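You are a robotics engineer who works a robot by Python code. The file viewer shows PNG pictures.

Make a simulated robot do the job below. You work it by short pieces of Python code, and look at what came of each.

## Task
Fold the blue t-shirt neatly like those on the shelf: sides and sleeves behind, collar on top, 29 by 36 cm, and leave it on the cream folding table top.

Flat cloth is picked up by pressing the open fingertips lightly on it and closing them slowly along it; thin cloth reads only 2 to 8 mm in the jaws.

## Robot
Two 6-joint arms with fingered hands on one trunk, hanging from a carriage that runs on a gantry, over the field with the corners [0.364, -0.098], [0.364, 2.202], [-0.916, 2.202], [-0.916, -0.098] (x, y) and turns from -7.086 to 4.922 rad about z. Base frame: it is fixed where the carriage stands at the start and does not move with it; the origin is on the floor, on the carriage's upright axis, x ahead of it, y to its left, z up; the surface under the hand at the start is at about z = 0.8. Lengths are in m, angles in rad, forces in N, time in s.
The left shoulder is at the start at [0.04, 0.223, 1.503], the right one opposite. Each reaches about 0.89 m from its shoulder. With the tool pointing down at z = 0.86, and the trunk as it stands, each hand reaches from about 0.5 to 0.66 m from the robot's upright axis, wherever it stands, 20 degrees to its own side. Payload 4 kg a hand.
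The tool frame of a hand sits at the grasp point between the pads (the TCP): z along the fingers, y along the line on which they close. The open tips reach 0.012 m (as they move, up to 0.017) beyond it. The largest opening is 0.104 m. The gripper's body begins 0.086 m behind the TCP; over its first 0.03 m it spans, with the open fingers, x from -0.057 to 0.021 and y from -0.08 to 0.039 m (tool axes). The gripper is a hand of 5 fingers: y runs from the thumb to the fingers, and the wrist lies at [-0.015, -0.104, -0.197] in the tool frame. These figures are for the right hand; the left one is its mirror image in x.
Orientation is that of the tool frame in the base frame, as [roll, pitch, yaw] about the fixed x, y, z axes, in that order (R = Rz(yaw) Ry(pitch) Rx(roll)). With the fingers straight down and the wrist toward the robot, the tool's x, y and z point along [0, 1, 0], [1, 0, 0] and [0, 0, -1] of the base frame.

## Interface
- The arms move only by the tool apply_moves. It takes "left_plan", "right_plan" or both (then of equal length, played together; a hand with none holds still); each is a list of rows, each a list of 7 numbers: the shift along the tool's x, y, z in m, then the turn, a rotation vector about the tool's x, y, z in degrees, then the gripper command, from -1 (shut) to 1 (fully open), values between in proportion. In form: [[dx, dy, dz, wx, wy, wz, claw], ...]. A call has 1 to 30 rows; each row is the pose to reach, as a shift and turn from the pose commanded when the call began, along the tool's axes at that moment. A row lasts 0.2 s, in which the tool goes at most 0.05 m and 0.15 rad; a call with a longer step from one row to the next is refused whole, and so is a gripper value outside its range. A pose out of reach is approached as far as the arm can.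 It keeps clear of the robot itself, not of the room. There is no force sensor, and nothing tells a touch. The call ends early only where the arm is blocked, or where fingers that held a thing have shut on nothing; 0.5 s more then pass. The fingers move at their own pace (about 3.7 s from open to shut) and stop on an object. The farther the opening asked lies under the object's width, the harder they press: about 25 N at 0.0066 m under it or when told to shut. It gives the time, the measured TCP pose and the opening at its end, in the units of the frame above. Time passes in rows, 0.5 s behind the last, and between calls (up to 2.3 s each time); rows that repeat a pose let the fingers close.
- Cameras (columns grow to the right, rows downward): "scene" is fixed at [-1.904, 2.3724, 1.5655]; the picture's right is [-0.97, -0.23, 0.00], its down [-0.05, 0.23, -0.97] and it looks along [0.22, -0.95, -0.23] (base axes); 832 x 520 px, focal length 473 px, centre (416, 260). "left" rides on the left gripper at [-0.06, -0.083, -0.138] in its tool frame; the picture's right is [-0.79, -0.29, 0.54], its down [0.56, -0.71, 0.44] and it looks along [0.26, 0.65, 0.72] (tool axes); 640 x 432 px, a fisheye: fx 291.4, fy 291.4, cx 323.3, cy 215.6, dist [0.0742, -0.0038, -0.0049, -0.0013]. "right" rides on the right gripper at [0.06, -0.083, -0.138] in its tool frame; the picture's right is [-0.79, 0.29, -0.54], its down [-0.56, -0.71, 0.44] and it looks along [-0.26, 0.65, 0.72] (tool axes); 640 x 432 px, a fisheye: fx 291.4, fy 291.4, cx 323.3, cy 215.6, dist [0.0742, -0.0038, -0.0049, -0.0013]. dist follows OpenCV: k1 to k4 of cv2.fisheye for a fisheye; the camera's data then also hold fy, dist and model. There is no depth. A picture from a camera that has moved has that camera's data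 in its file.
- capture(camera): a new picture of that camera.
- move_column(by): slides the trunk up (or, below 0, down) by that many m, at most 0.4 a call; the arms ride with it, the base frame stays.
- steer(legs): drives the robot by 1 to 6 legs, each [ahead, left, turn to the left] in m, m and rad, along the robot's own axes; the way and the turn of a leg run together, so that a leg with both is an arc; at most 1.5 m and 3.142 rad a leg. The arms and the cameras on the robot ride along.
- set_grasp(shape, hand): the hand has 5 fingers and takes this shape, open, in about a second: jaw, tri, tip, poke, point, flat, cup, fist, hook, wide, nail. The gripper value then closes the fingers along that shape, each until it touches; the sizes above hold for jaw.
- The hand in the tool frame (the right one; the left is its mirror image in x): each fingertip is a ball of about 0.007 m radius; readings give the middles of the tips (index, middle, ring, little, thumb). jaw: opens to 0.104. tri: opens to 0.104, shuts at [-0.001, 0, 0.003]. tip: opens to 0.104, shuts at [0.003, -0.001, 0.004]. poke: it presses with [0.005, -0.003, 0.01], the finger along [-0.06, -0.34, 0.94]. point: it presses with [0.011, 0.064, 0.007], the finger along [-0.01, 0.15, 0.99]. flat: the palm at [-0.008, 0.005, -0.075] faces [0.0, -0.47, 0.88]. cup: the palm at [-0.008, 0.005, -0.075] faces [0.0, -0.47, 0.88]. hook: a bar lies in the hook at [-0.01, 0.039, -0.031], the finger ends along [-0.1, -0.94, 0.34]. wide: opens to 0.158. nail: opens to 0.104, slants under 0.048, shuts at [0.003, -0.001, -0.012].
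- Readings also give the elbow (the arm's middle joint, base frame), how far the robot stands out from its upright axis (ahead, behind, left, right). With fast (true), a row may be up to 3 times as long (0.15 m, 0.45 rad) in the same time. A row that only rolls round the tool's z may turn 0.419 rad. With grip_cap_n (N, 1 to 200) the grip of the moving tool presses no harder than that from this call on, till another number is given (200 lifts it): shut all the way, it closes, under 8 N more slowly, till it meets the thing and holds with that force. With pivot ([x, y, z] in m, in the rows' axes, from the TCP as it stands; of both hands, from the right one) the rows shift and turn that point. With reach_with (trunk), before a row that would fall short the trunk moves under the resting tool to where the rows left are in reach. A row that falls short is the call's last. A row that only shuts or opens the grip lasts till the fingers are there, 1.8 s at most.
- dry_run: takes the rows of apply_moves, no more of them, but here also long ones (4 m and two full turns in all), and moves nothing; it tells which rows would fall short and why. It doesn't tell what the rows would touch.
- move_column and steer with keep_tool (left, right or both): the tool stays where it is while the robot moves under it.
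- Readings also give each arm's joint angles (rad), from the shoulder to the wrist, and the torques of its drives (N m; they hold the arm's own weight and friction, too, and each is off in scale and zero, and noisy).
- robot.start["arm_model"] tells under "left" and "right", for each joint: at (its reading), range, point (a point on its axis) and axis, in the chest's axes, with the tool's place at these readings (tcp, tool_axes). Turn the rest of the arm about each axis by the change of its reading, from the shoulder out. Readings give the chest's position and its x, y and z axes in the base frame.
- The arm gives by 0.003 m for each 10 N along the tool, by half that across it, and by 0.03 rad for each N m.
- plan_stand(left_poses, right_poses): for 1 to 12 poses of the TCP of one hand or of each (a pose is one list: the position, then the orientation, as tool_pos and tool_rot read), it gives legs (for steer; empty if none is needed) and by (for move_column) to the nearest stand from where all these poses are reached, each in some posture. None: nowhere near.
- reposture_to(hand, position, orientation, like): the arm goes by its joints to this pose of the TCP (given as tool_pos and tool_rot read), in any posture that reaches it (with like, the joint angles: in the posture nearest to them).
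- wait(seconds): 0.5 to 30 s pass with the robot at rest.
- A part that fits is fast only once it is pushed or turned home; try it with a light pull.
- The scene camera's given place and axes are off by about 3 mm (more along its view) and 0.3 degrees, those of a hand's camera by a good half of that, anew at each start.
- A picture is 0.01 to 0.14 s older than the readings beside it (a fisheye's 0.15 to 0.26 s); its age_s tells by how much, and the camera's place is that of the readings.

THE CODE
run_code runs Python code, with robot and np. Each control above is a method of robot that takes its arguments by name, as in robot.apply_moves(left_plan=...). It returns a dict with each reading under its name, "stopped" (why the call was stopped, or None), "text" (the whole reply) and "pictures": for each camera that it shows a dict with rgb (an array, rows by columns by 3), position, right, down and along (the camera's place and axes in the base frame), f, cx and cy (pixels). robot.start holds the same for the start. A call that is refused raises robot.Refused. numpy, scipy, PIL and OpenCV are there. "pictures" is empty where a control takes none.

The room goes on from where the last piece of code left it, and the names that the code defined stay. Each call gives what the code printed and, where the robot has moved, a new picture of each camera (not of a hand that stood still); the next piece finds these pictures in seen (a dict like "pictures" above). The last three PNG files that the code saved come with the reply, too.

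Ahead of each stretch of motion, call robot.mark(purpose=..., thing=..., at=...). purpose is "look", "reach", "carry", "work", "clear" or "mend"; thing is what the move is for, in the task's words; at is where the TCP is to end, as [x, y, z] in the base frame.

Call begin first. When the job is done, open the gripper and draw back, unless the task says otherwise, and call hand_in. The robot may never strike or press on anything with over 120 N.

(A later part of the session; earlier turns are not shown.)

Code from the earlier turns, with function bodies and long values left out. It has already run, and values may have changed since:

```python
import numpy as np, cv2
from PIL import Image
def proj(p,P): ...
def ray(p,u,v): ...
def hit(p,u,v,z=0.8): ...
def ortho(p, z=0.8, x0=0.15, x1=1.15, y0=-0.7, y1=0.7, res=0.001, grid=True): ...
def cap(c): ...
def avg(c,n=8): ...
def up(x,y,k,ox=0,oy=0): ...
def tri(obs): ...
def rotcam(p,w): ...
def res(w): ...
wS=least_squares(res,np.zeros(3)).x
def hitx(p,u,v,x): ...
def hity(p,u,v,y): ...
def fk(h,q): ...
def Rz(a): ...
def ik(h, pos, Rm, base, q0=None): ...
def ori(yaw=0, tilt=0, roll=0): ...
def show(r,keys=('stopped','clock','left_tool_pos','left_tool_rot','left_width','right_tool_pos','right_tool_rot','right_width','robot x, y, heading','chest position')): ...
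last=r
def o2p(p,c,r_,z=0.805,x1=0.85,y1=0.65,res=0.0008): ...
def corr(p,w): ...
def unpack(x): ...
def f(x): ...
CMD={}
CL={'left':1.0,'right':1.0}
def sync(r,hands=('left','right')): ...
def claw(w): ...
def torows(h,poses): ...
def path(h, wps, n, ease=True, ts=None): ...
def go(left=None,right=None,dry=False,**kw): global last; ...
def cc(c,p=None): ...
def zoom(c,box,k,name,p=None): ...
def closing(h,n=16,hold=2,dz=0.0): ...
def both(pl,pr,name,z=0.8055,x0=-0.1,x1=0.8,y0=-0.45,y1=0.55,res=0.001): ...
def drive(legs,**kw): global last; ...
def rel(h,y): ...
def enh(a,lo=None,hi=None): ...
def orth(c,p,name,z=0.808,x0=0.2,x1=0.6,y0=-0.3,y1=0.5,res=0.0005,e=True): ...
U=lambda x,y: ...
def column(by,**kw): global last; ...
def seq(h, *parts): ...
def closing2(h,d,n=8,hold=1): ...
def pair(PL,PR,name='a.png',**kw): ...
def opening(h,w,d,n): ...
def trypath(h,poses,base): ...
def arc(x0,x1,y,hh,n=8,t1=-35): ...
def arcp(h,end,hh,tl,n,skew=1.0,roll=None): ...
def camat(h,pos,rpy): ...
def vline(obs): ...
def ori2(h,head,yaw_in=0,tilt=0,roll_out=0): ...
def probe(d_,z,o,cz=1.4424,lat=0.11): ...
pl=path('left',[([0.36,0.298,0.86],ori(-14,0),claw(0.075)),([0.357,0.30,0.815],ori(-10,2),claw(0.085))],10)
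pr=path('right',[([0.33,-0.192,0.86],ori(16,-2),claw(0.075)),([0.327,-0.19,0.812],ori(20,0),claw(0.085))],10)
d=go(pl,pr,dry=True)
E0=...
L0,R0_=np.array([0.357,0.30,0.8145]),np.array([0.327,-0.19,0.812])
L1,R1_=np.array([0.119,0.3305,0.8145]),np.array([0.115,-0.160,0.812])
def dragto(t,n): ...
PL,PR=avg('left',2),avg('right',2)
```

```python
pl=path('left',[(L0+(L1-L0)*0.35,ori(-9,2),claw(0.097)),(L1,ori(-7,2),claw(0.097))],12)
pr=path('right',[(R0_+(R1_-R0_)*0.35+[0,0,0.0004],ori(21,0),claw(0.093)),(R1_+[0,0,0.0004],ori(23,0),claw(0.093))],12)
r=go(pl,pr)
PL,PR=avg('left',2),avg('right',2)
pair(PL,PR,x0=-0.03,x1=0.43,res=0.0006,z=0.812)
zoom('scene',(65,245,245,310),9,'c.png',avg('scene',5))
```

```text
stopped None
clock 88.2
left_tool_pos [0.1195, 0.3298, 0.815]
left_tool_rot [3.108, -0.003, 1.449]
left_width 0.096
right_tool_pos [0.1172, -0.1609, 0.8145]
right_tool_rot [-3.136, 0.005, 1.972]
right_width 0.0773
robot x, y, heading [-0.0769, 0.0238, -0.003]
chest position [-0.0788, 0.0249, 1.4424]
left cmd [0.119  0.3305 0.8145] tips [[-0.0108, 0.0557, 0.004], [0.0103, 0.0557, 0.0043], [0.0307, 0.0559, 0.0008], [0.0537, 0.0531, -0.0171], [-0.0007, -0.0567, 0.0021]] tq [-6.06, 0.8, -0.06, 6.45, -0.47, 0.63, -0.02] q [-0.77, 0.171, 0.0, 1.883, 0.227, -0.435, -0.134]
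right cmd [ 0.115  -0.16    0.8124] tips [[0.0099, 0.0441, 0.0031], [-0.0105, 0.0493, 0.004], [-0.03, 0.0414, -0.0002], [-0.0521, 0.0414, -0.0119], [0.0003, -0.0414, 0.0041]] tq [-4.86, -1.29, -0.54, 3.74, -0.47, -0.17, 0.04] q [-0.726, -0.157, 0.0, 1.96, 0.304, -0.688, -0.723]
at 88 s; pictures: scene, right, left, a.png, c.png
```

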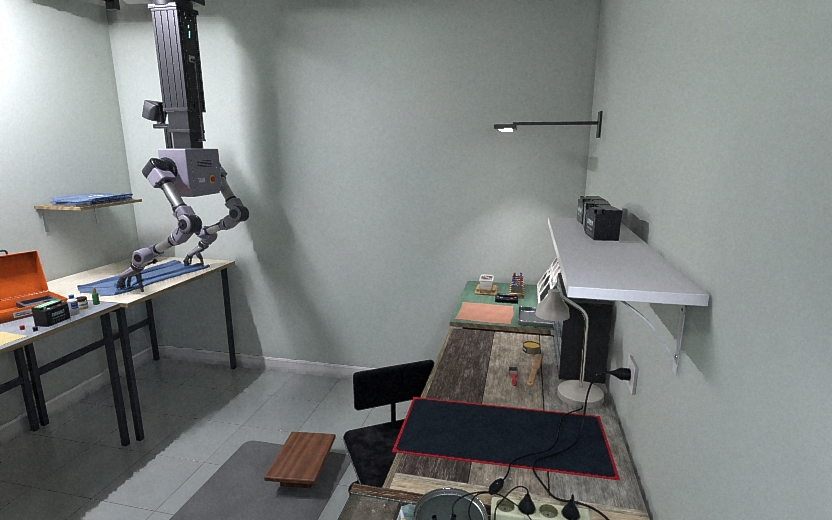

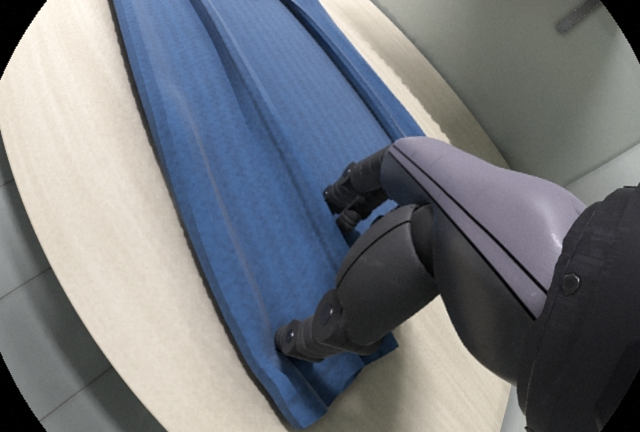

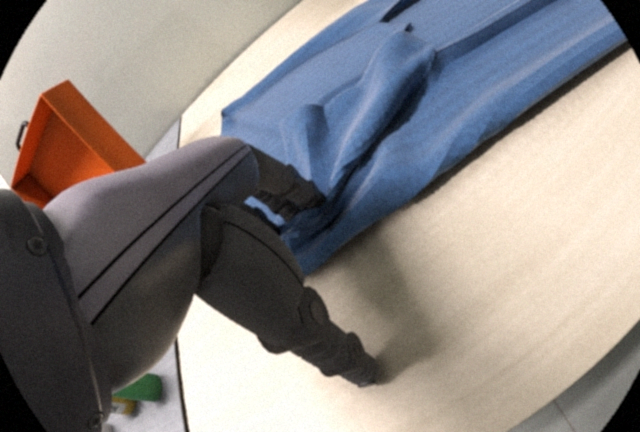

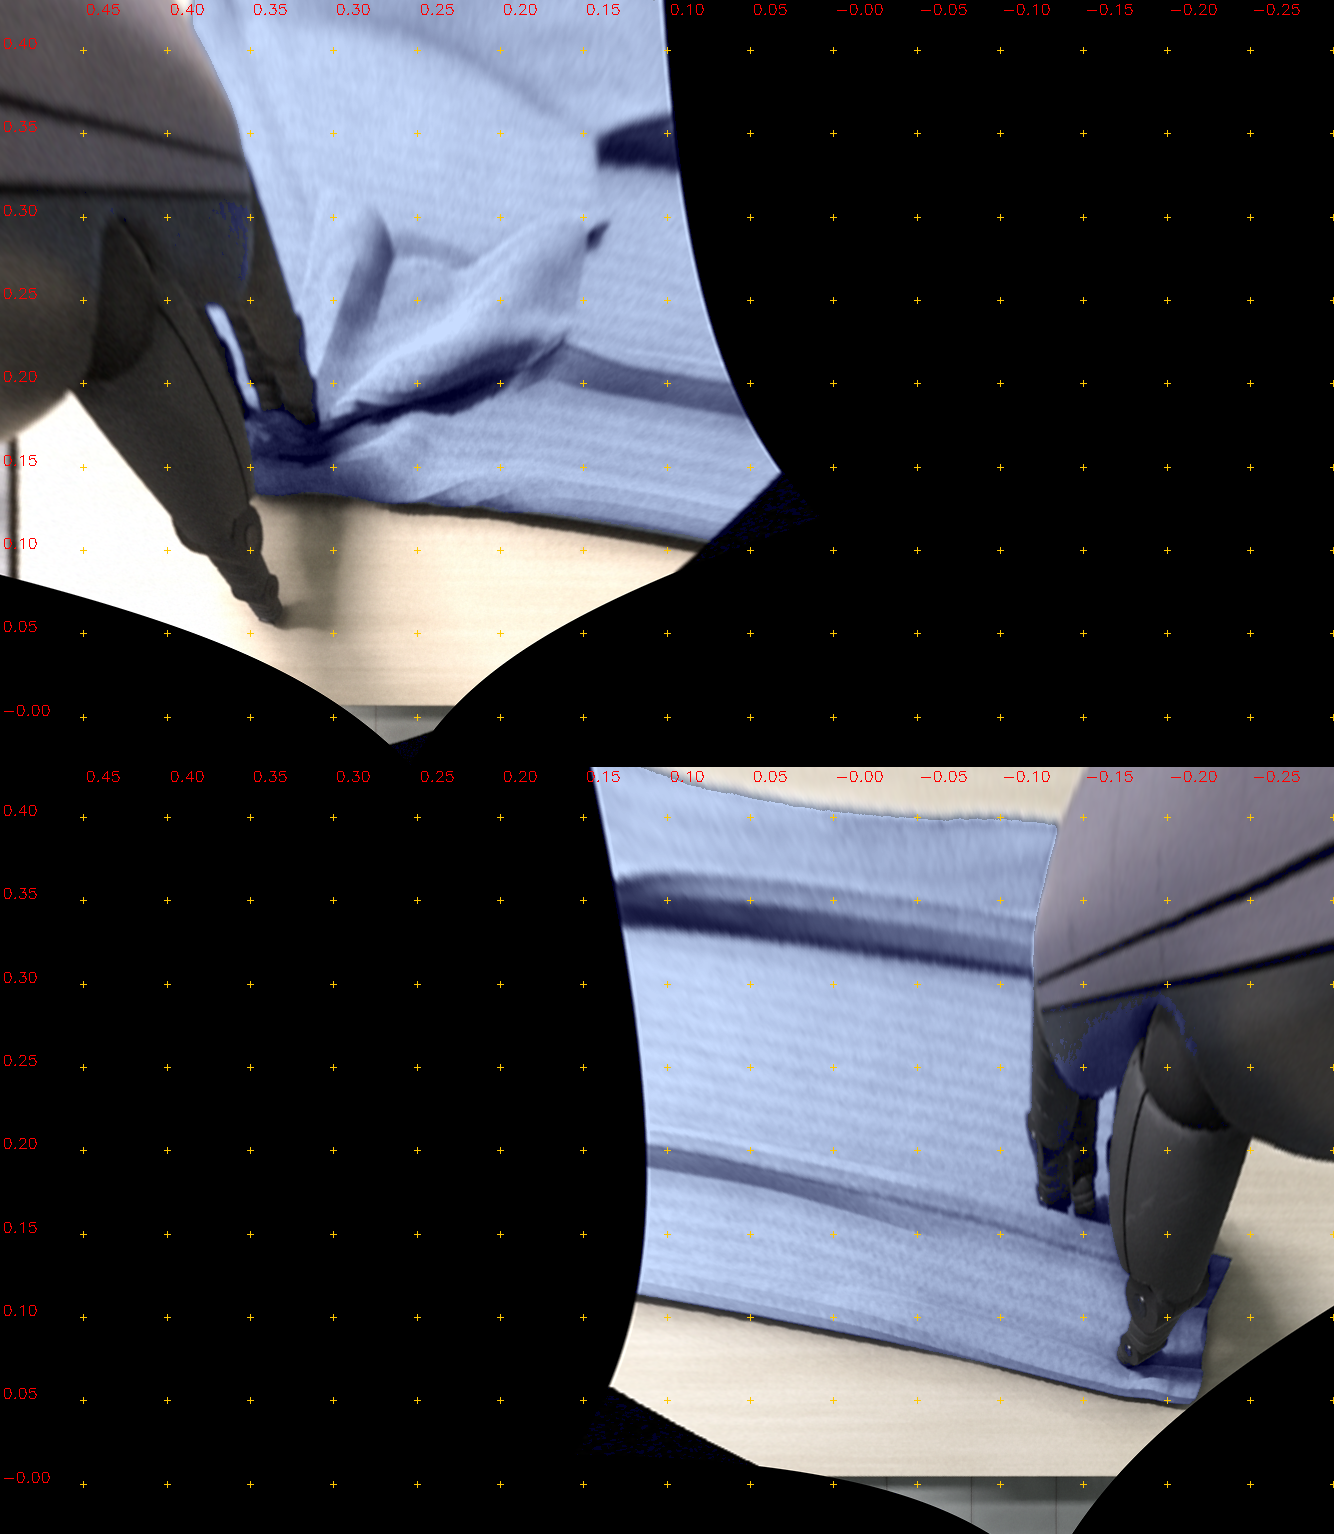

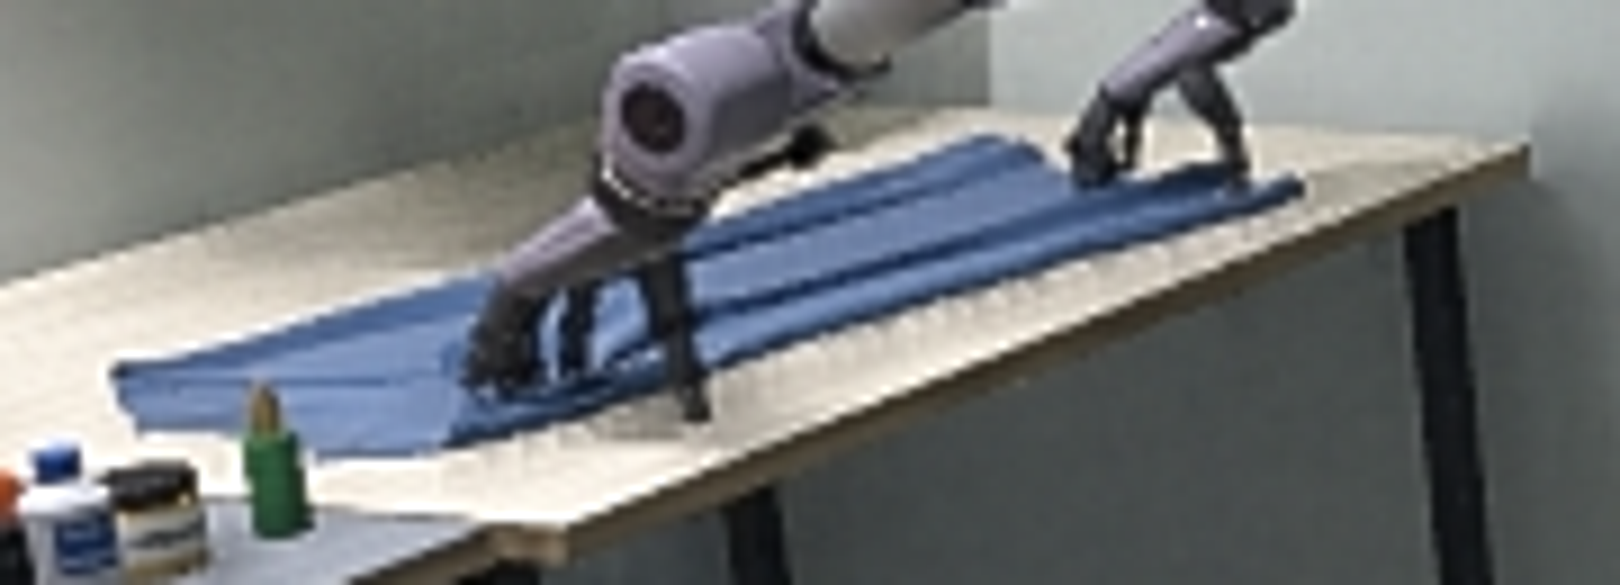

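```python
robot.mark(purpose="mend",thing="sleeve of the blue t-shirt",at=[0.18,0.322,0.817])
pl=seq('left',lambda h:path(h,[([0.172,0.322,0.8175],ori(-8,-1),claw(0.097))],5),
       lambda h:path(h,[([0.19,0.32,0.85],ori(-10,-4),claw(0.085)),([0.20,0.27,0.95],ori(-25,-12),claw(0.07))],8))
pr=seq('right',lambda h:[(CMD[h][0],CMD[h][1],CL[h])]*5,
       lambda h:path(h,[([0.118,-0.16,0.85],ori(23,0),claw(0.085)),([0.19,-0.19,0.95],ori(15,-12),claw(0.07))],8))
d=go(pl,pr,dry=True)
if 'every row is in reach' in d['text']:
    r=go(pl,pr)
    PL,PR=avg('left',4),avg('right',4)
    pair(PL,PR,x0=-0.0,x1=0.48,res=0.0006,z=0.812)
    zoom('scene',(65,245,245,310),9,'c.png',avg('scene',5))
```

```text
right hand would fall short: row 6, 7, 8, 9, 10, 11, 12, 13 (row 6: the arm would meet the robot's body; short by 0.012 m and 0.0 rad; the last pose is in reach with the trunk moved by -0.05 m; with reach_with the robot looks for a place from which the rows are in reach)
left fingertips at the last pose, as now bent (base frame): [[0.244, 0.236, 0.934], [0.253, 0.255, 0.934], [0.263, 0.274, 0.937], [0.273, 0.295, 0.955], [0.149, 0.293, 0.96]]
right fingertips at the last pose, as now bent (base frame): [[0.228, -0.17, 0.937], [0.238, -0.188, 0.936], [0.236, -0.209, 0.942], [0.244, -0.229, 0.954], [0.149, -0.201, 0.955]]
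at 88 s; pictures: scene
```

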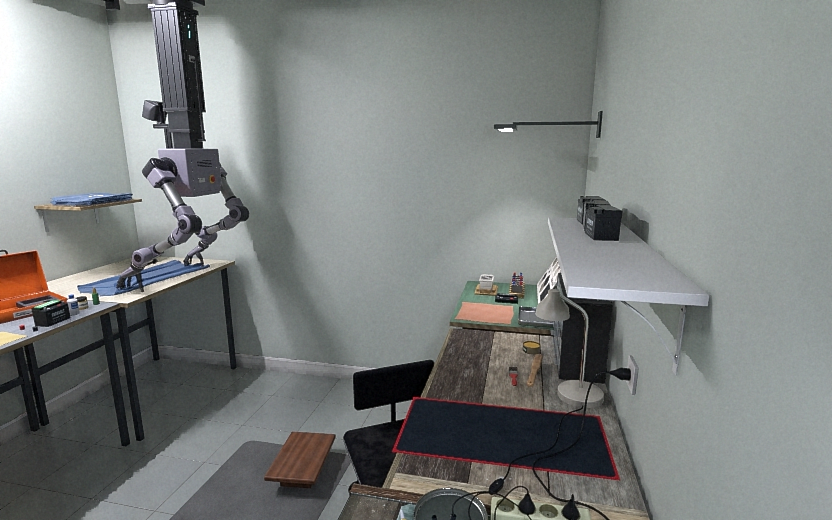

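```python
pr=seq('right',lambda h:[(CMD[h][0],CMD[h][1],CL[h])]*5,
       lambda h:path(h,[([0.122,-0.172,0.85],ori(26,-2),claw(0.085)),([0.20,-0.21,0.95],ori(22,-12),claw(0.07))],8))
d=go(pl,pr,dry=True)
if 'every row is in reach' in d['text']:
    r=go(pl,pr)
    PL,PR=avg('left',4),avg('right',4)
    pair(PL,PR,x0=-0.0,x1=0.48,res=0.0006,z=0.812)
    zoom('scene',(65,245,245,310),9,'c.png',avg('scene',5))
```

```text
every row is in reach
left fingertips at the last pose, as now bent (base frame): [[0.244, 0.236, 0.934], [0.253, 0.255, 0.934], [0.263, 0.274, 0.937], [0.273, 0.295, 0.955], [0.149, 0.293, 0.96]]
right fingertips at the last pose, as now bent (base frame): [[0.235, -0.185, 0.937], [0.247, -0.202, 0.936], [0.248, -0.223, 0.942], [0.258, -0.242, 0.954], [0.161, -0.226, 0.955]]
stopped None
clock 91.5
left_tool_pos [0.1994, 0.2691, 0.9503]
left_tool_rot [-2.93, 0.0, 1.138]
left_width 0.0708
right_tool_pos [0.2, -0.2101, 0.9498]
right_tool_rot [-2.93, 0.007, 1.953]
right_width 0.0685
robot x, y, heading [-0.077, 0.0238, -0.003]
chest position [-0.0792, 0.0251, 1.4424]
left cmd [0.2  0.27 0.95] tips [[-0.0092, 0.0409, 0.0041], [0.01, 0.0427, 0.0037], [0.03, 0.0424, 0.001], [0.0517, 0.0423, -0.0112], [-0.0002, -0.0434, 0.0029]] tq [2.28, -1.08, -0.55, 7.59, -0.3, 0.46, 0.15] q [-0.435, -0.012, 0.0, 2.292, 0.171, -1.463, -0.426]
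right cmd [ 0.2  -0.21  0.95] tips [[0.0087, 0.0417, 0.0035], [-0.0098, 0.0423, 0.0049], [-0.0302, 0.042, 0.0], [-0.052, 0.0419, -0.0119], [0.0009, -0.0429, 0.0032]] tq [1.58, -0.82, -0.7, 6.51, -0.61, 0.57, 0.02] q [-0.435, -0.084, 0.0, 2.288, 0.096, -1.452, -0.426]
at 92 s; pictures: scene, right, left, a.png, c.png
```

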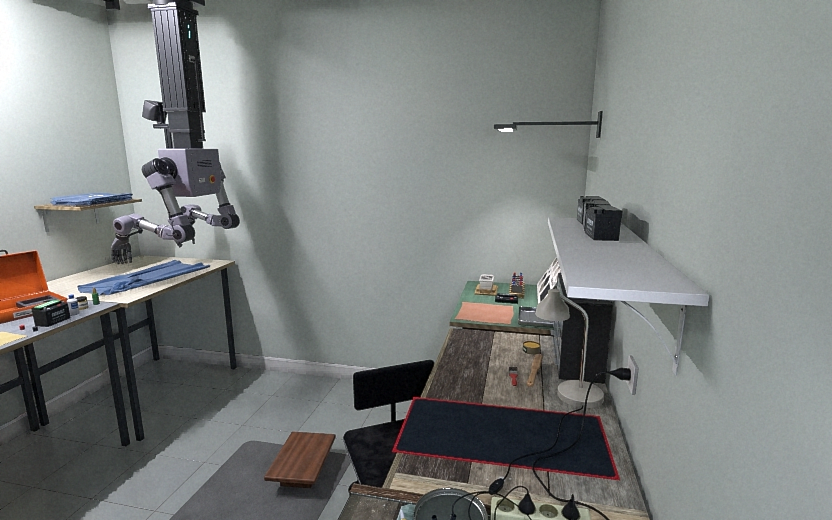

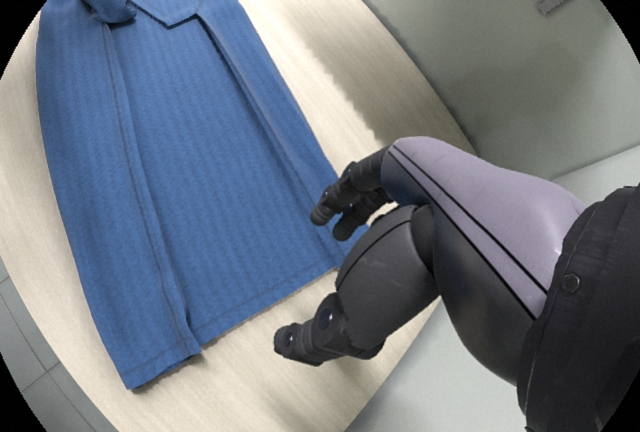

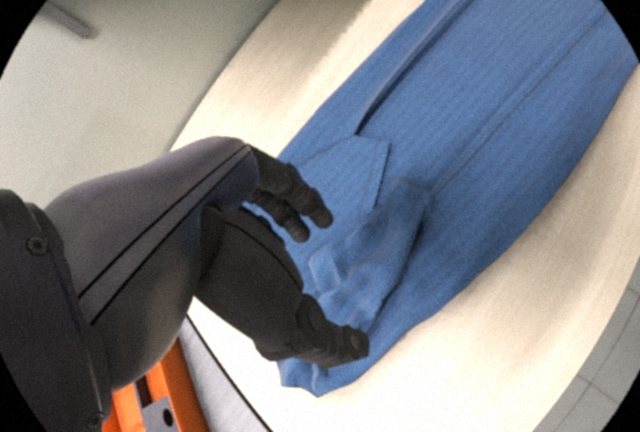

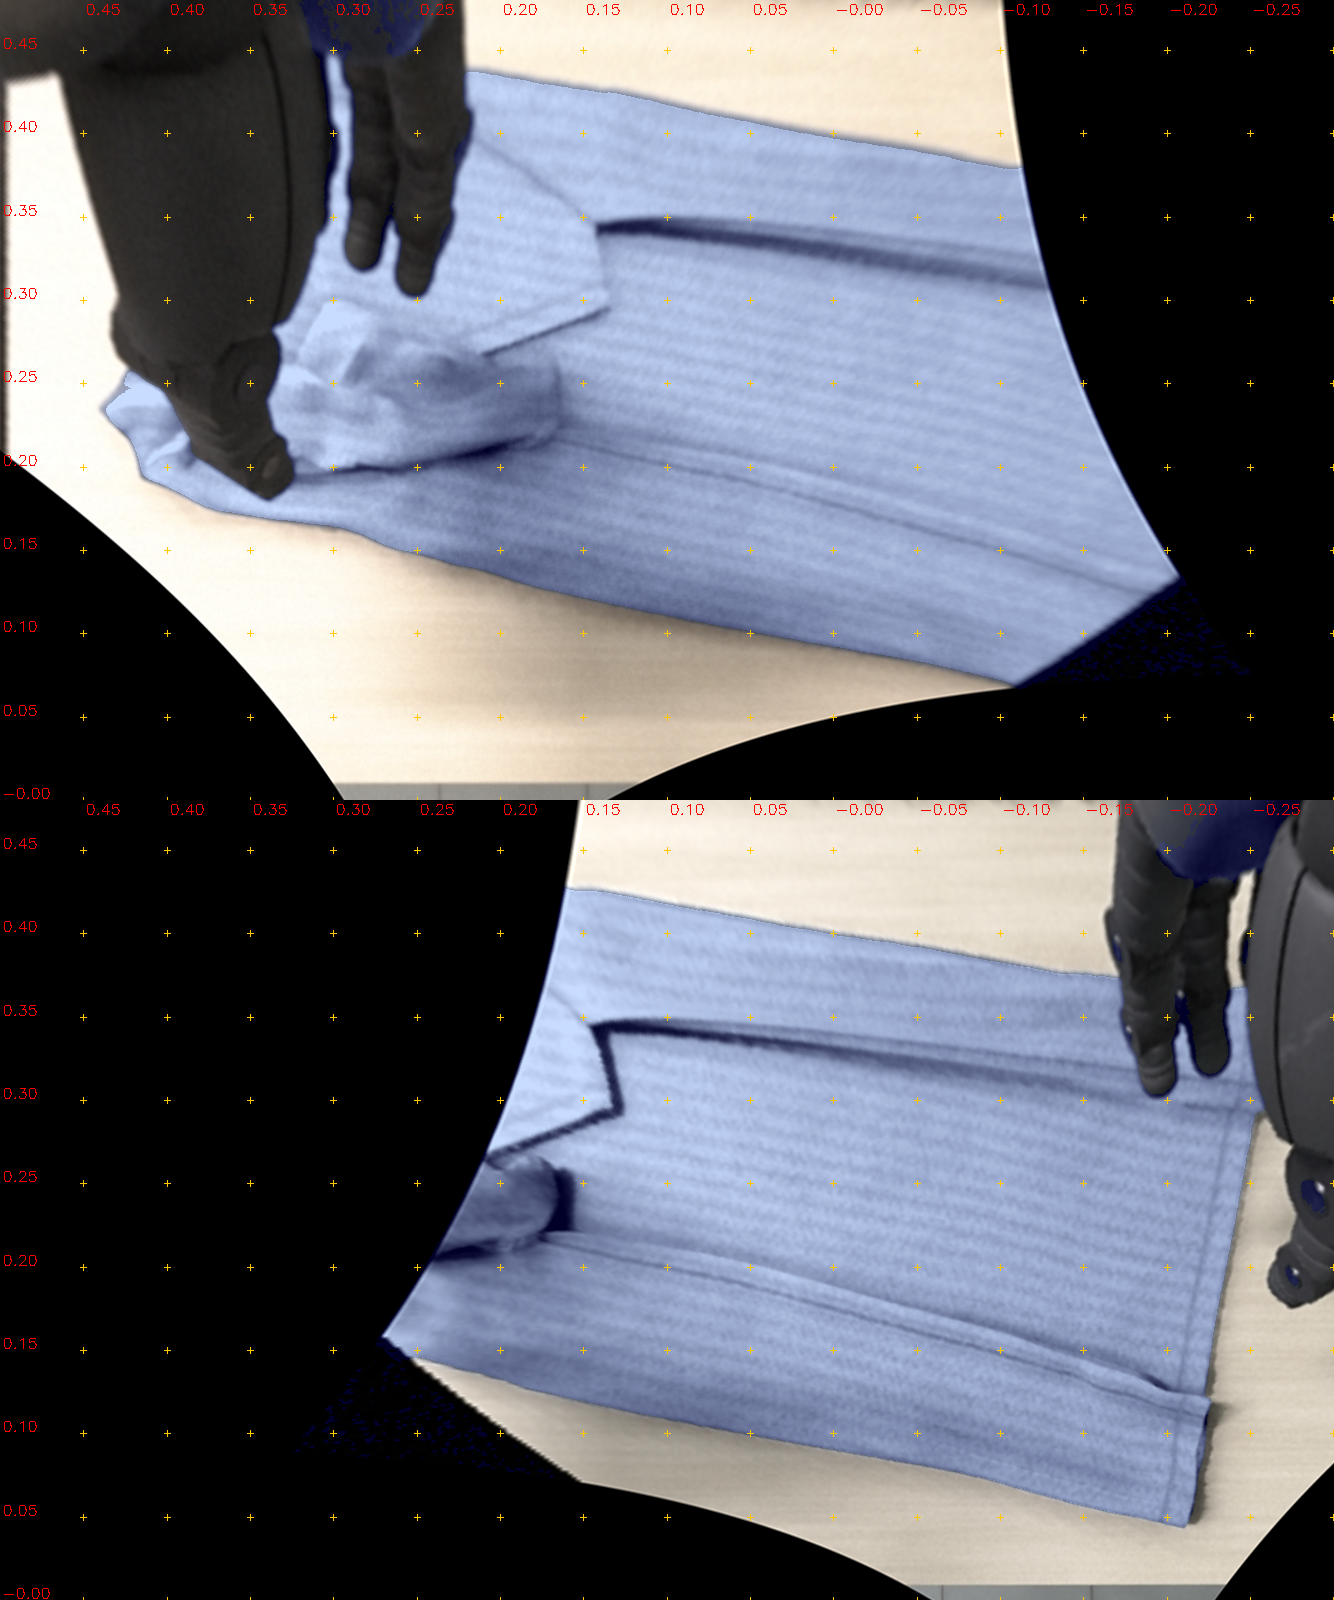

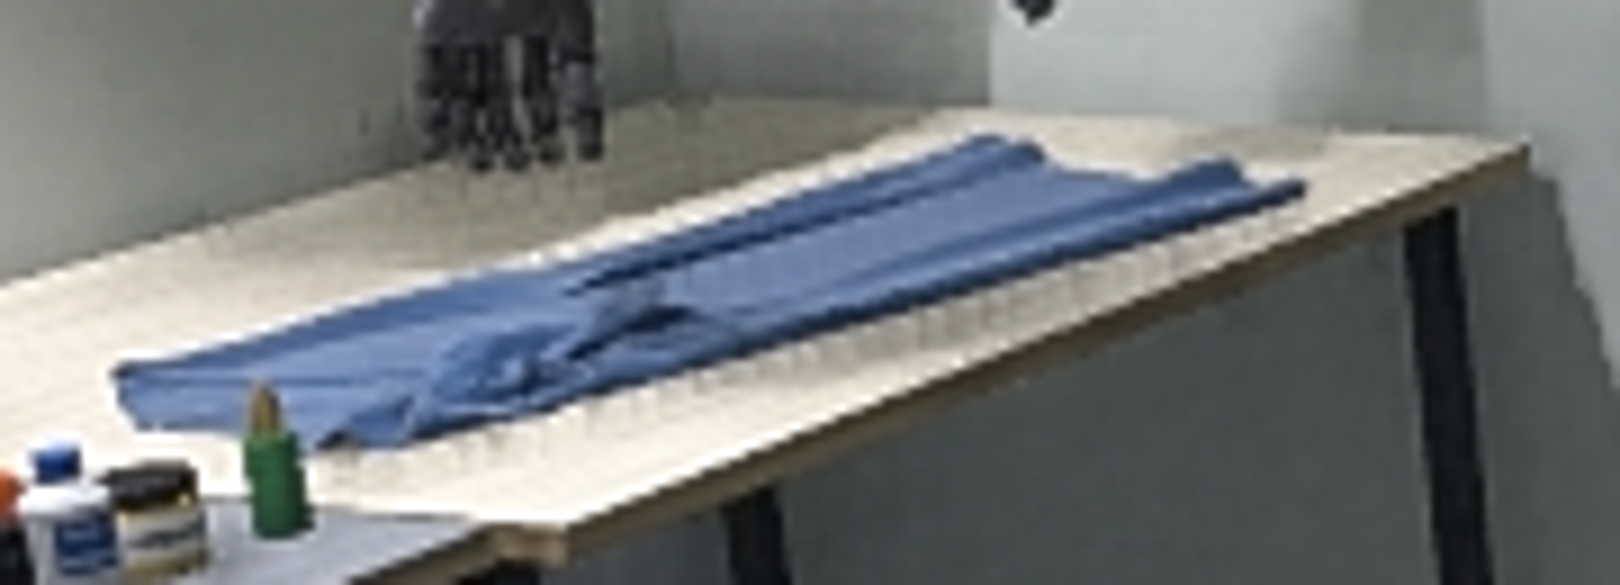

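```python
F0={'left':PL,'right':PR,'scene':avg('scene',6)}
robot.mark(purpose="mend",thing="near side of the blue t-shirt",at=[0.28,0.29,0.83])
r=drive([[-0.21,0.0,0.003]])
PL,PR=avg('left',4),avg('right',4)
F1={'left':PL,'right':PR}
pair(PL,PR,x0=-0.0,x1=0.52,res=0.0006,z=0.812)
Image.fromarray(enh(PL['rgb'][60:330,200:480])).resize((1400,1350),Image.BICUBIC).save('b.png')
Image.fromarray(enh(F0['left']['rgb'][130:410,240:520])).resize((1400,1400),Image.BICUBIC).save('c.png')
```

```text
stopped None
clock 93.4
left_tool_pos [-0.0056, 0.2689, 0.9499]
left_tool_rot [-2.929, 0.0, 1.14]
left_width 0.0708
right_tool_pos [-0.0045, -0.2104, 0.9497]
right_tool_rot [-2.93, 0.007, 1.955]
right_width 0.0685
robot x, y, heading [-0.2862, 0.0255, 0.003]
chest position [-0.2836, 0.0244, 1.4424]
cmd [-0.0107  0.2734  0.95  ] [-0.0078 -0.2066  0.95  ]
at 93 s; pictures: scene, right, left, a.png, b.png, c.png
```

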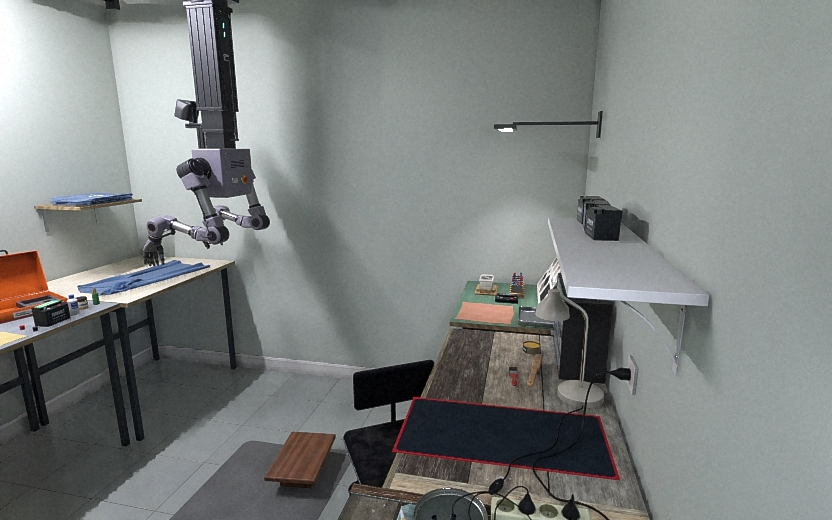

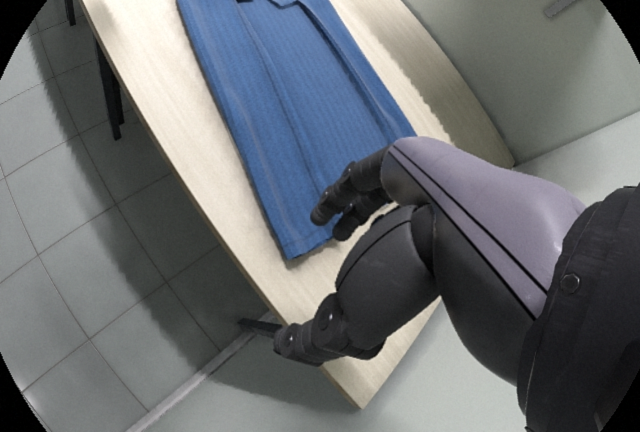

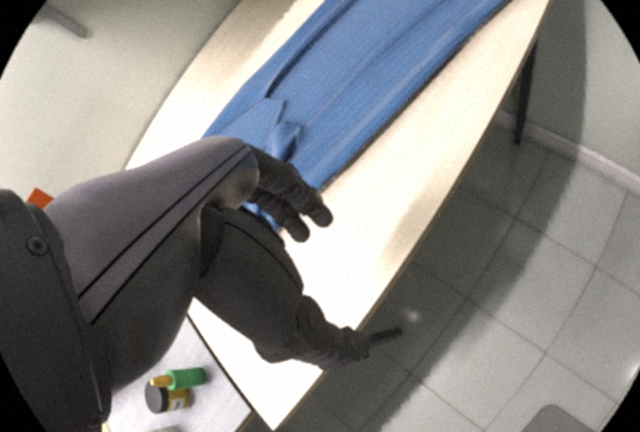

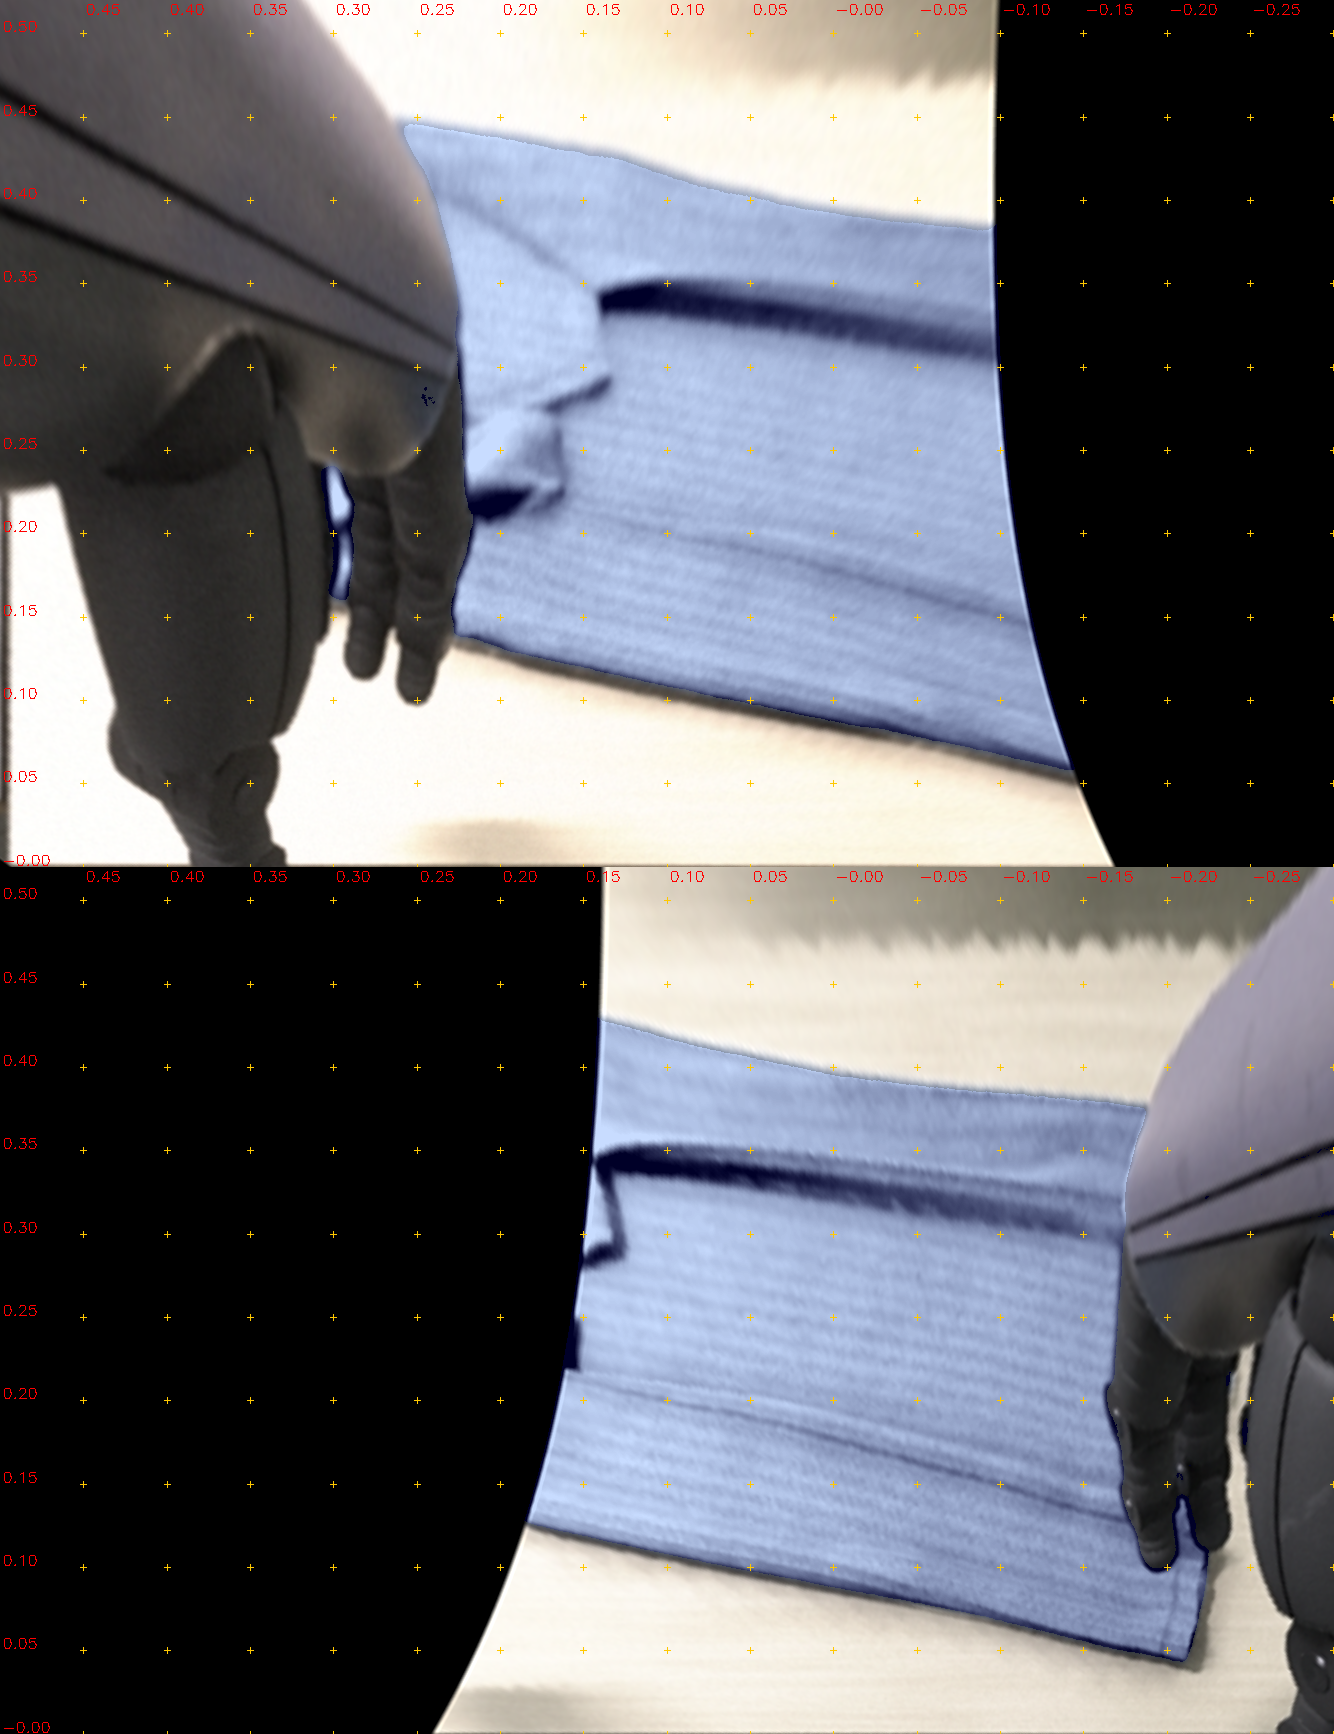

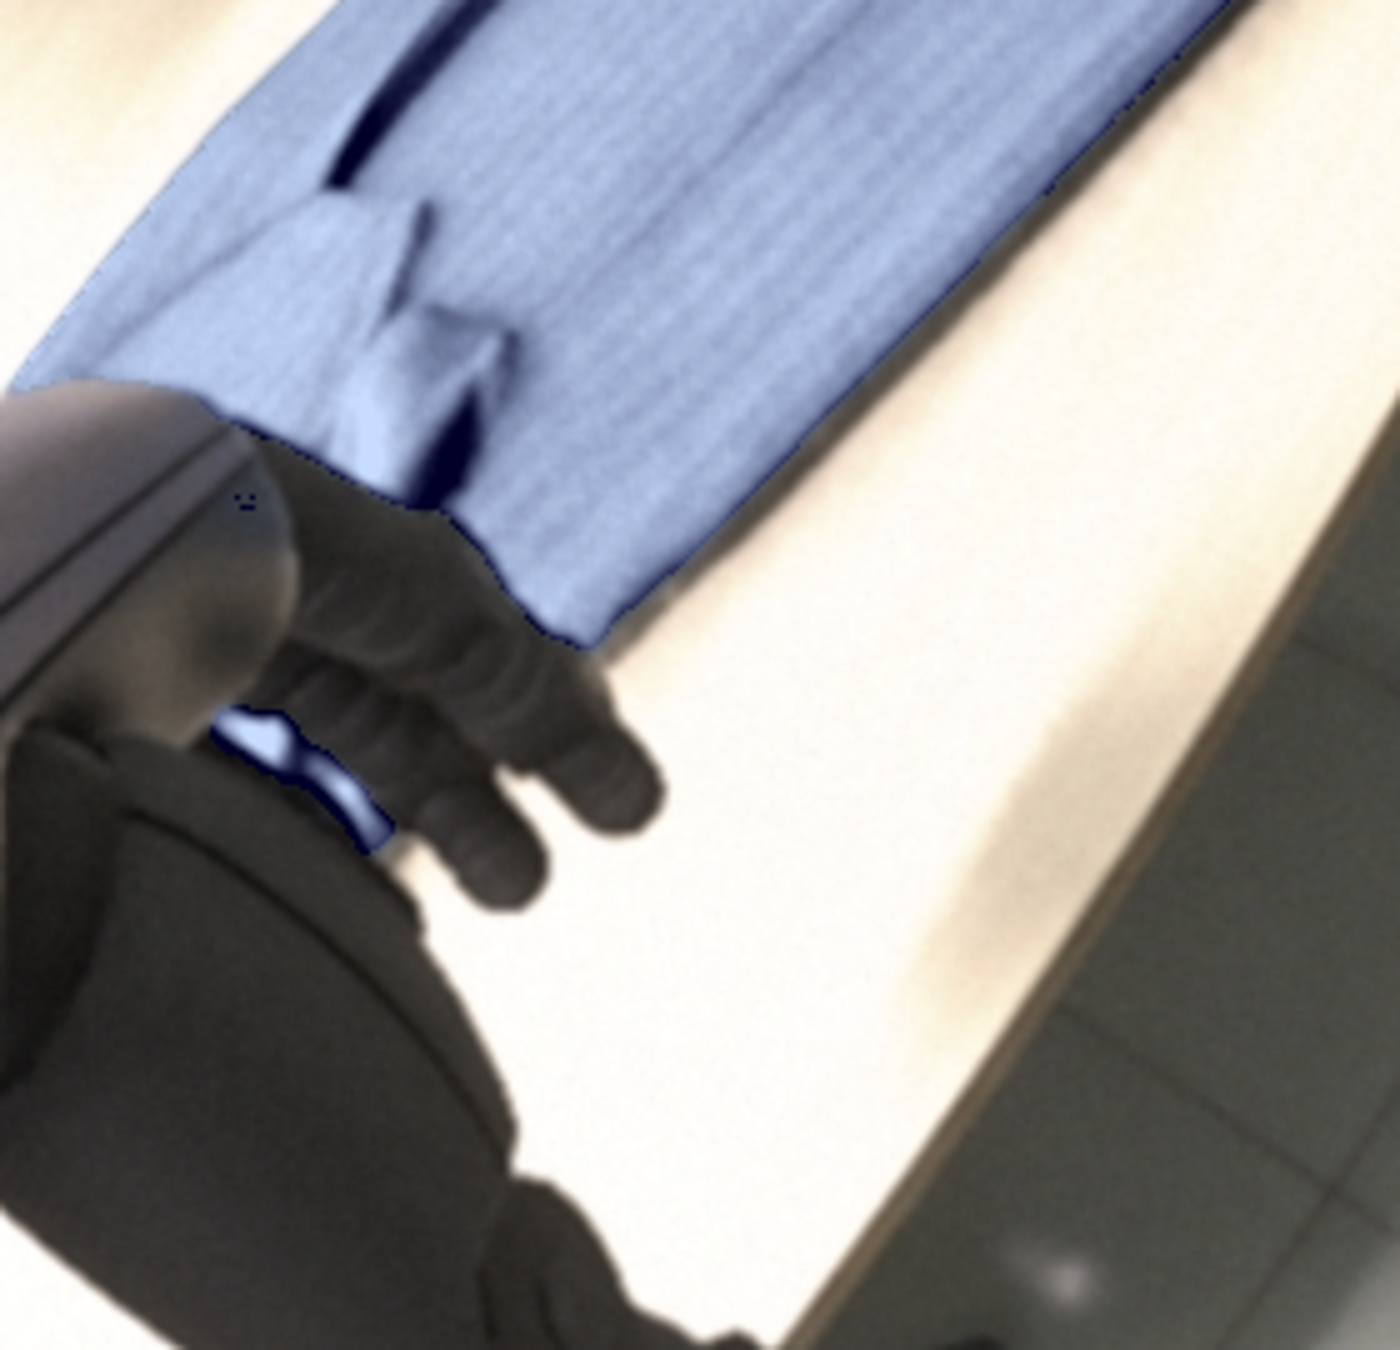

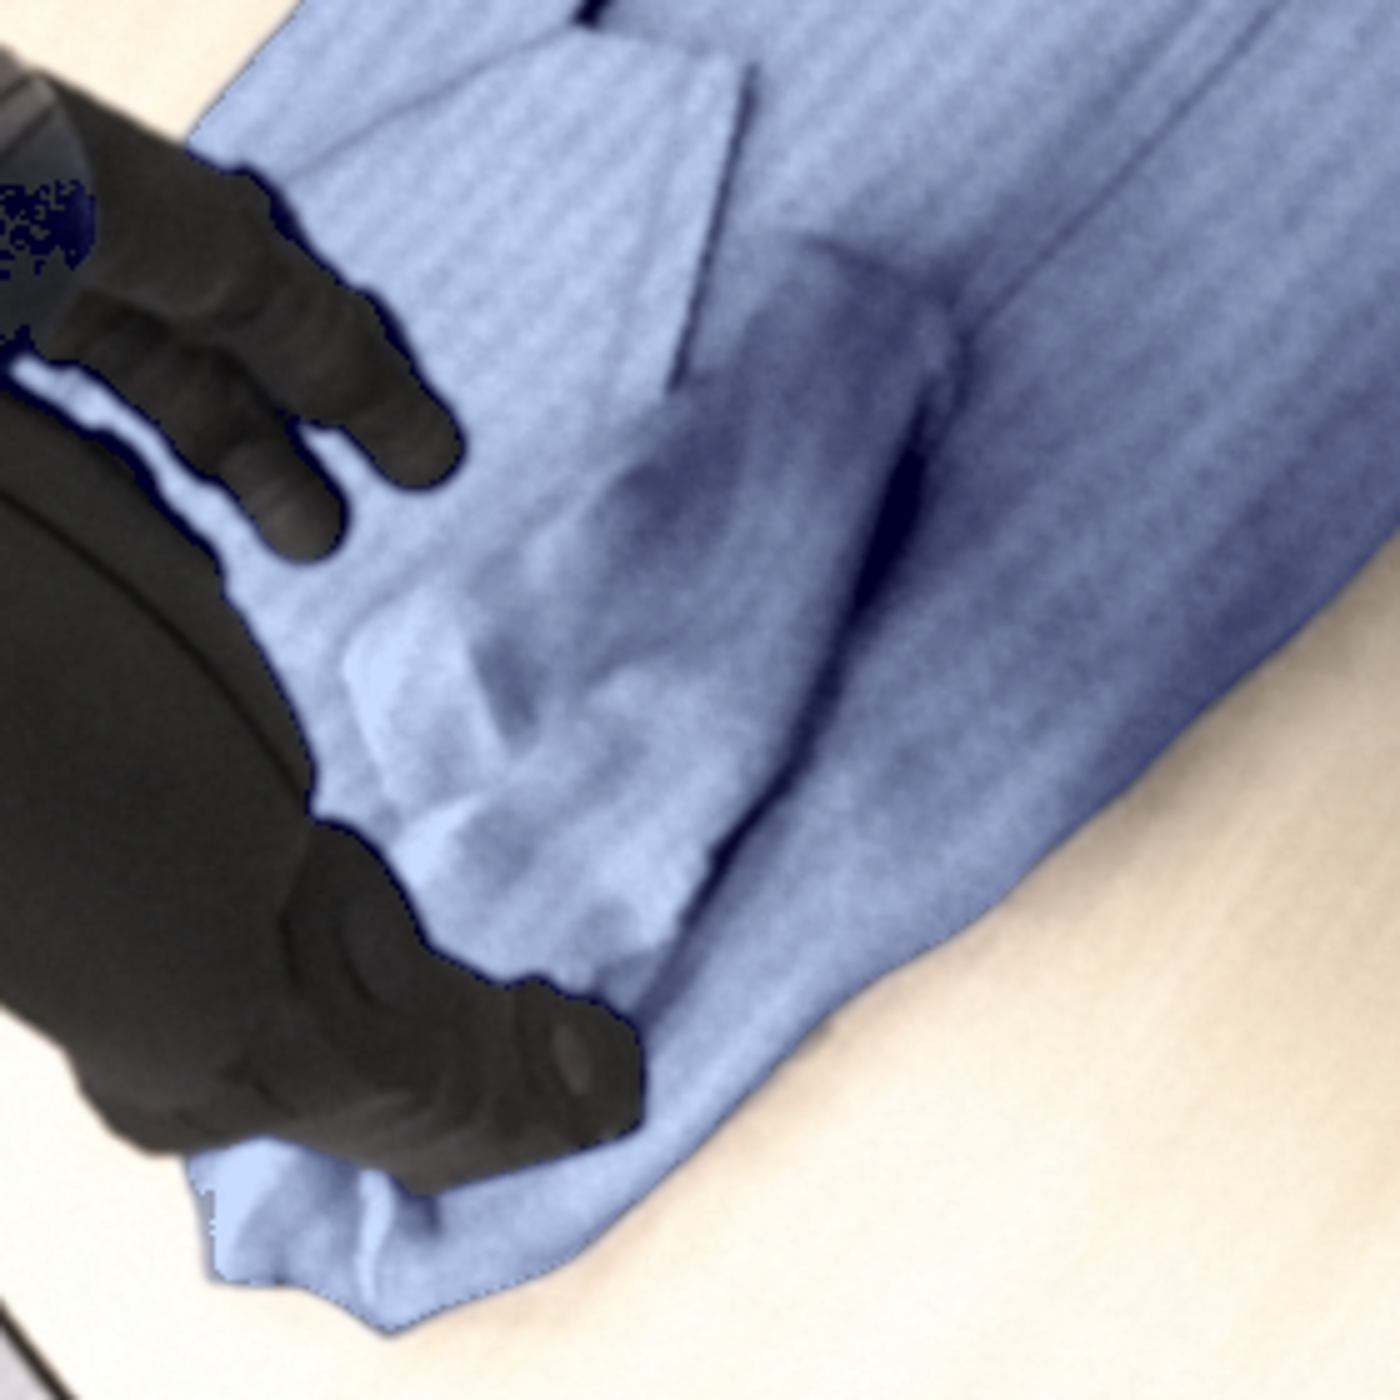

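```python
Sc=rotcam(F0['scene'],wS); U=lambda x,y: up(x,y,9,65,245)
pr0=cc('right',F0['right']); pl0=cc('left',F0['left'])
zoom('right',(100,290,260,400),8,'a.png',F0['right'])
zoom('scene',(85,268,155,302),20,'b.png',F0['scene']); zoom('scene',(180,253,220,275),30,'c.png',F0['scene'])
print('hem flap corner',tri([(pr0,(203,351)),(Sc,U(1228,162))]))
print('sleeve tip bump',[hit(pl0,*up(410,650,5,240,130),z).round(3) for z in(0.815,0.825,0.835)])
for P in ([0.28,0.297,0.82],[0.28,0.297,0.83],[0.28,0.297,0.84],[0.22,0.29,0.83],[0.24,0.19,0.83]): print(P,((proj(Sc,P)-[85,268]+0.5)*20).round())
```

```text
hem flap corner (array([ 0.12233857, -0.22382891,  0.82965973]), [np.float64(0.0004), np.float64(0.0004)])
sleeve tip bump [array([0.284, 0.291, 0.815]), array([0.278, 0.289, 0.825]), array([0.273, 0.287, 0.835])]
[0.28, 0.297, 0.82] [601. 340.]
[0.28, 0.297, 0.83] [596. 305.]
[0.28, 0.297, 0.84] [590. 271.]
[0.22, 0.29, 0.83] [799. 313.]
[0.24, 0.19, 0.83] [1023.  213.]
at 93 s; pictures: a.png, b.png, c.png
```

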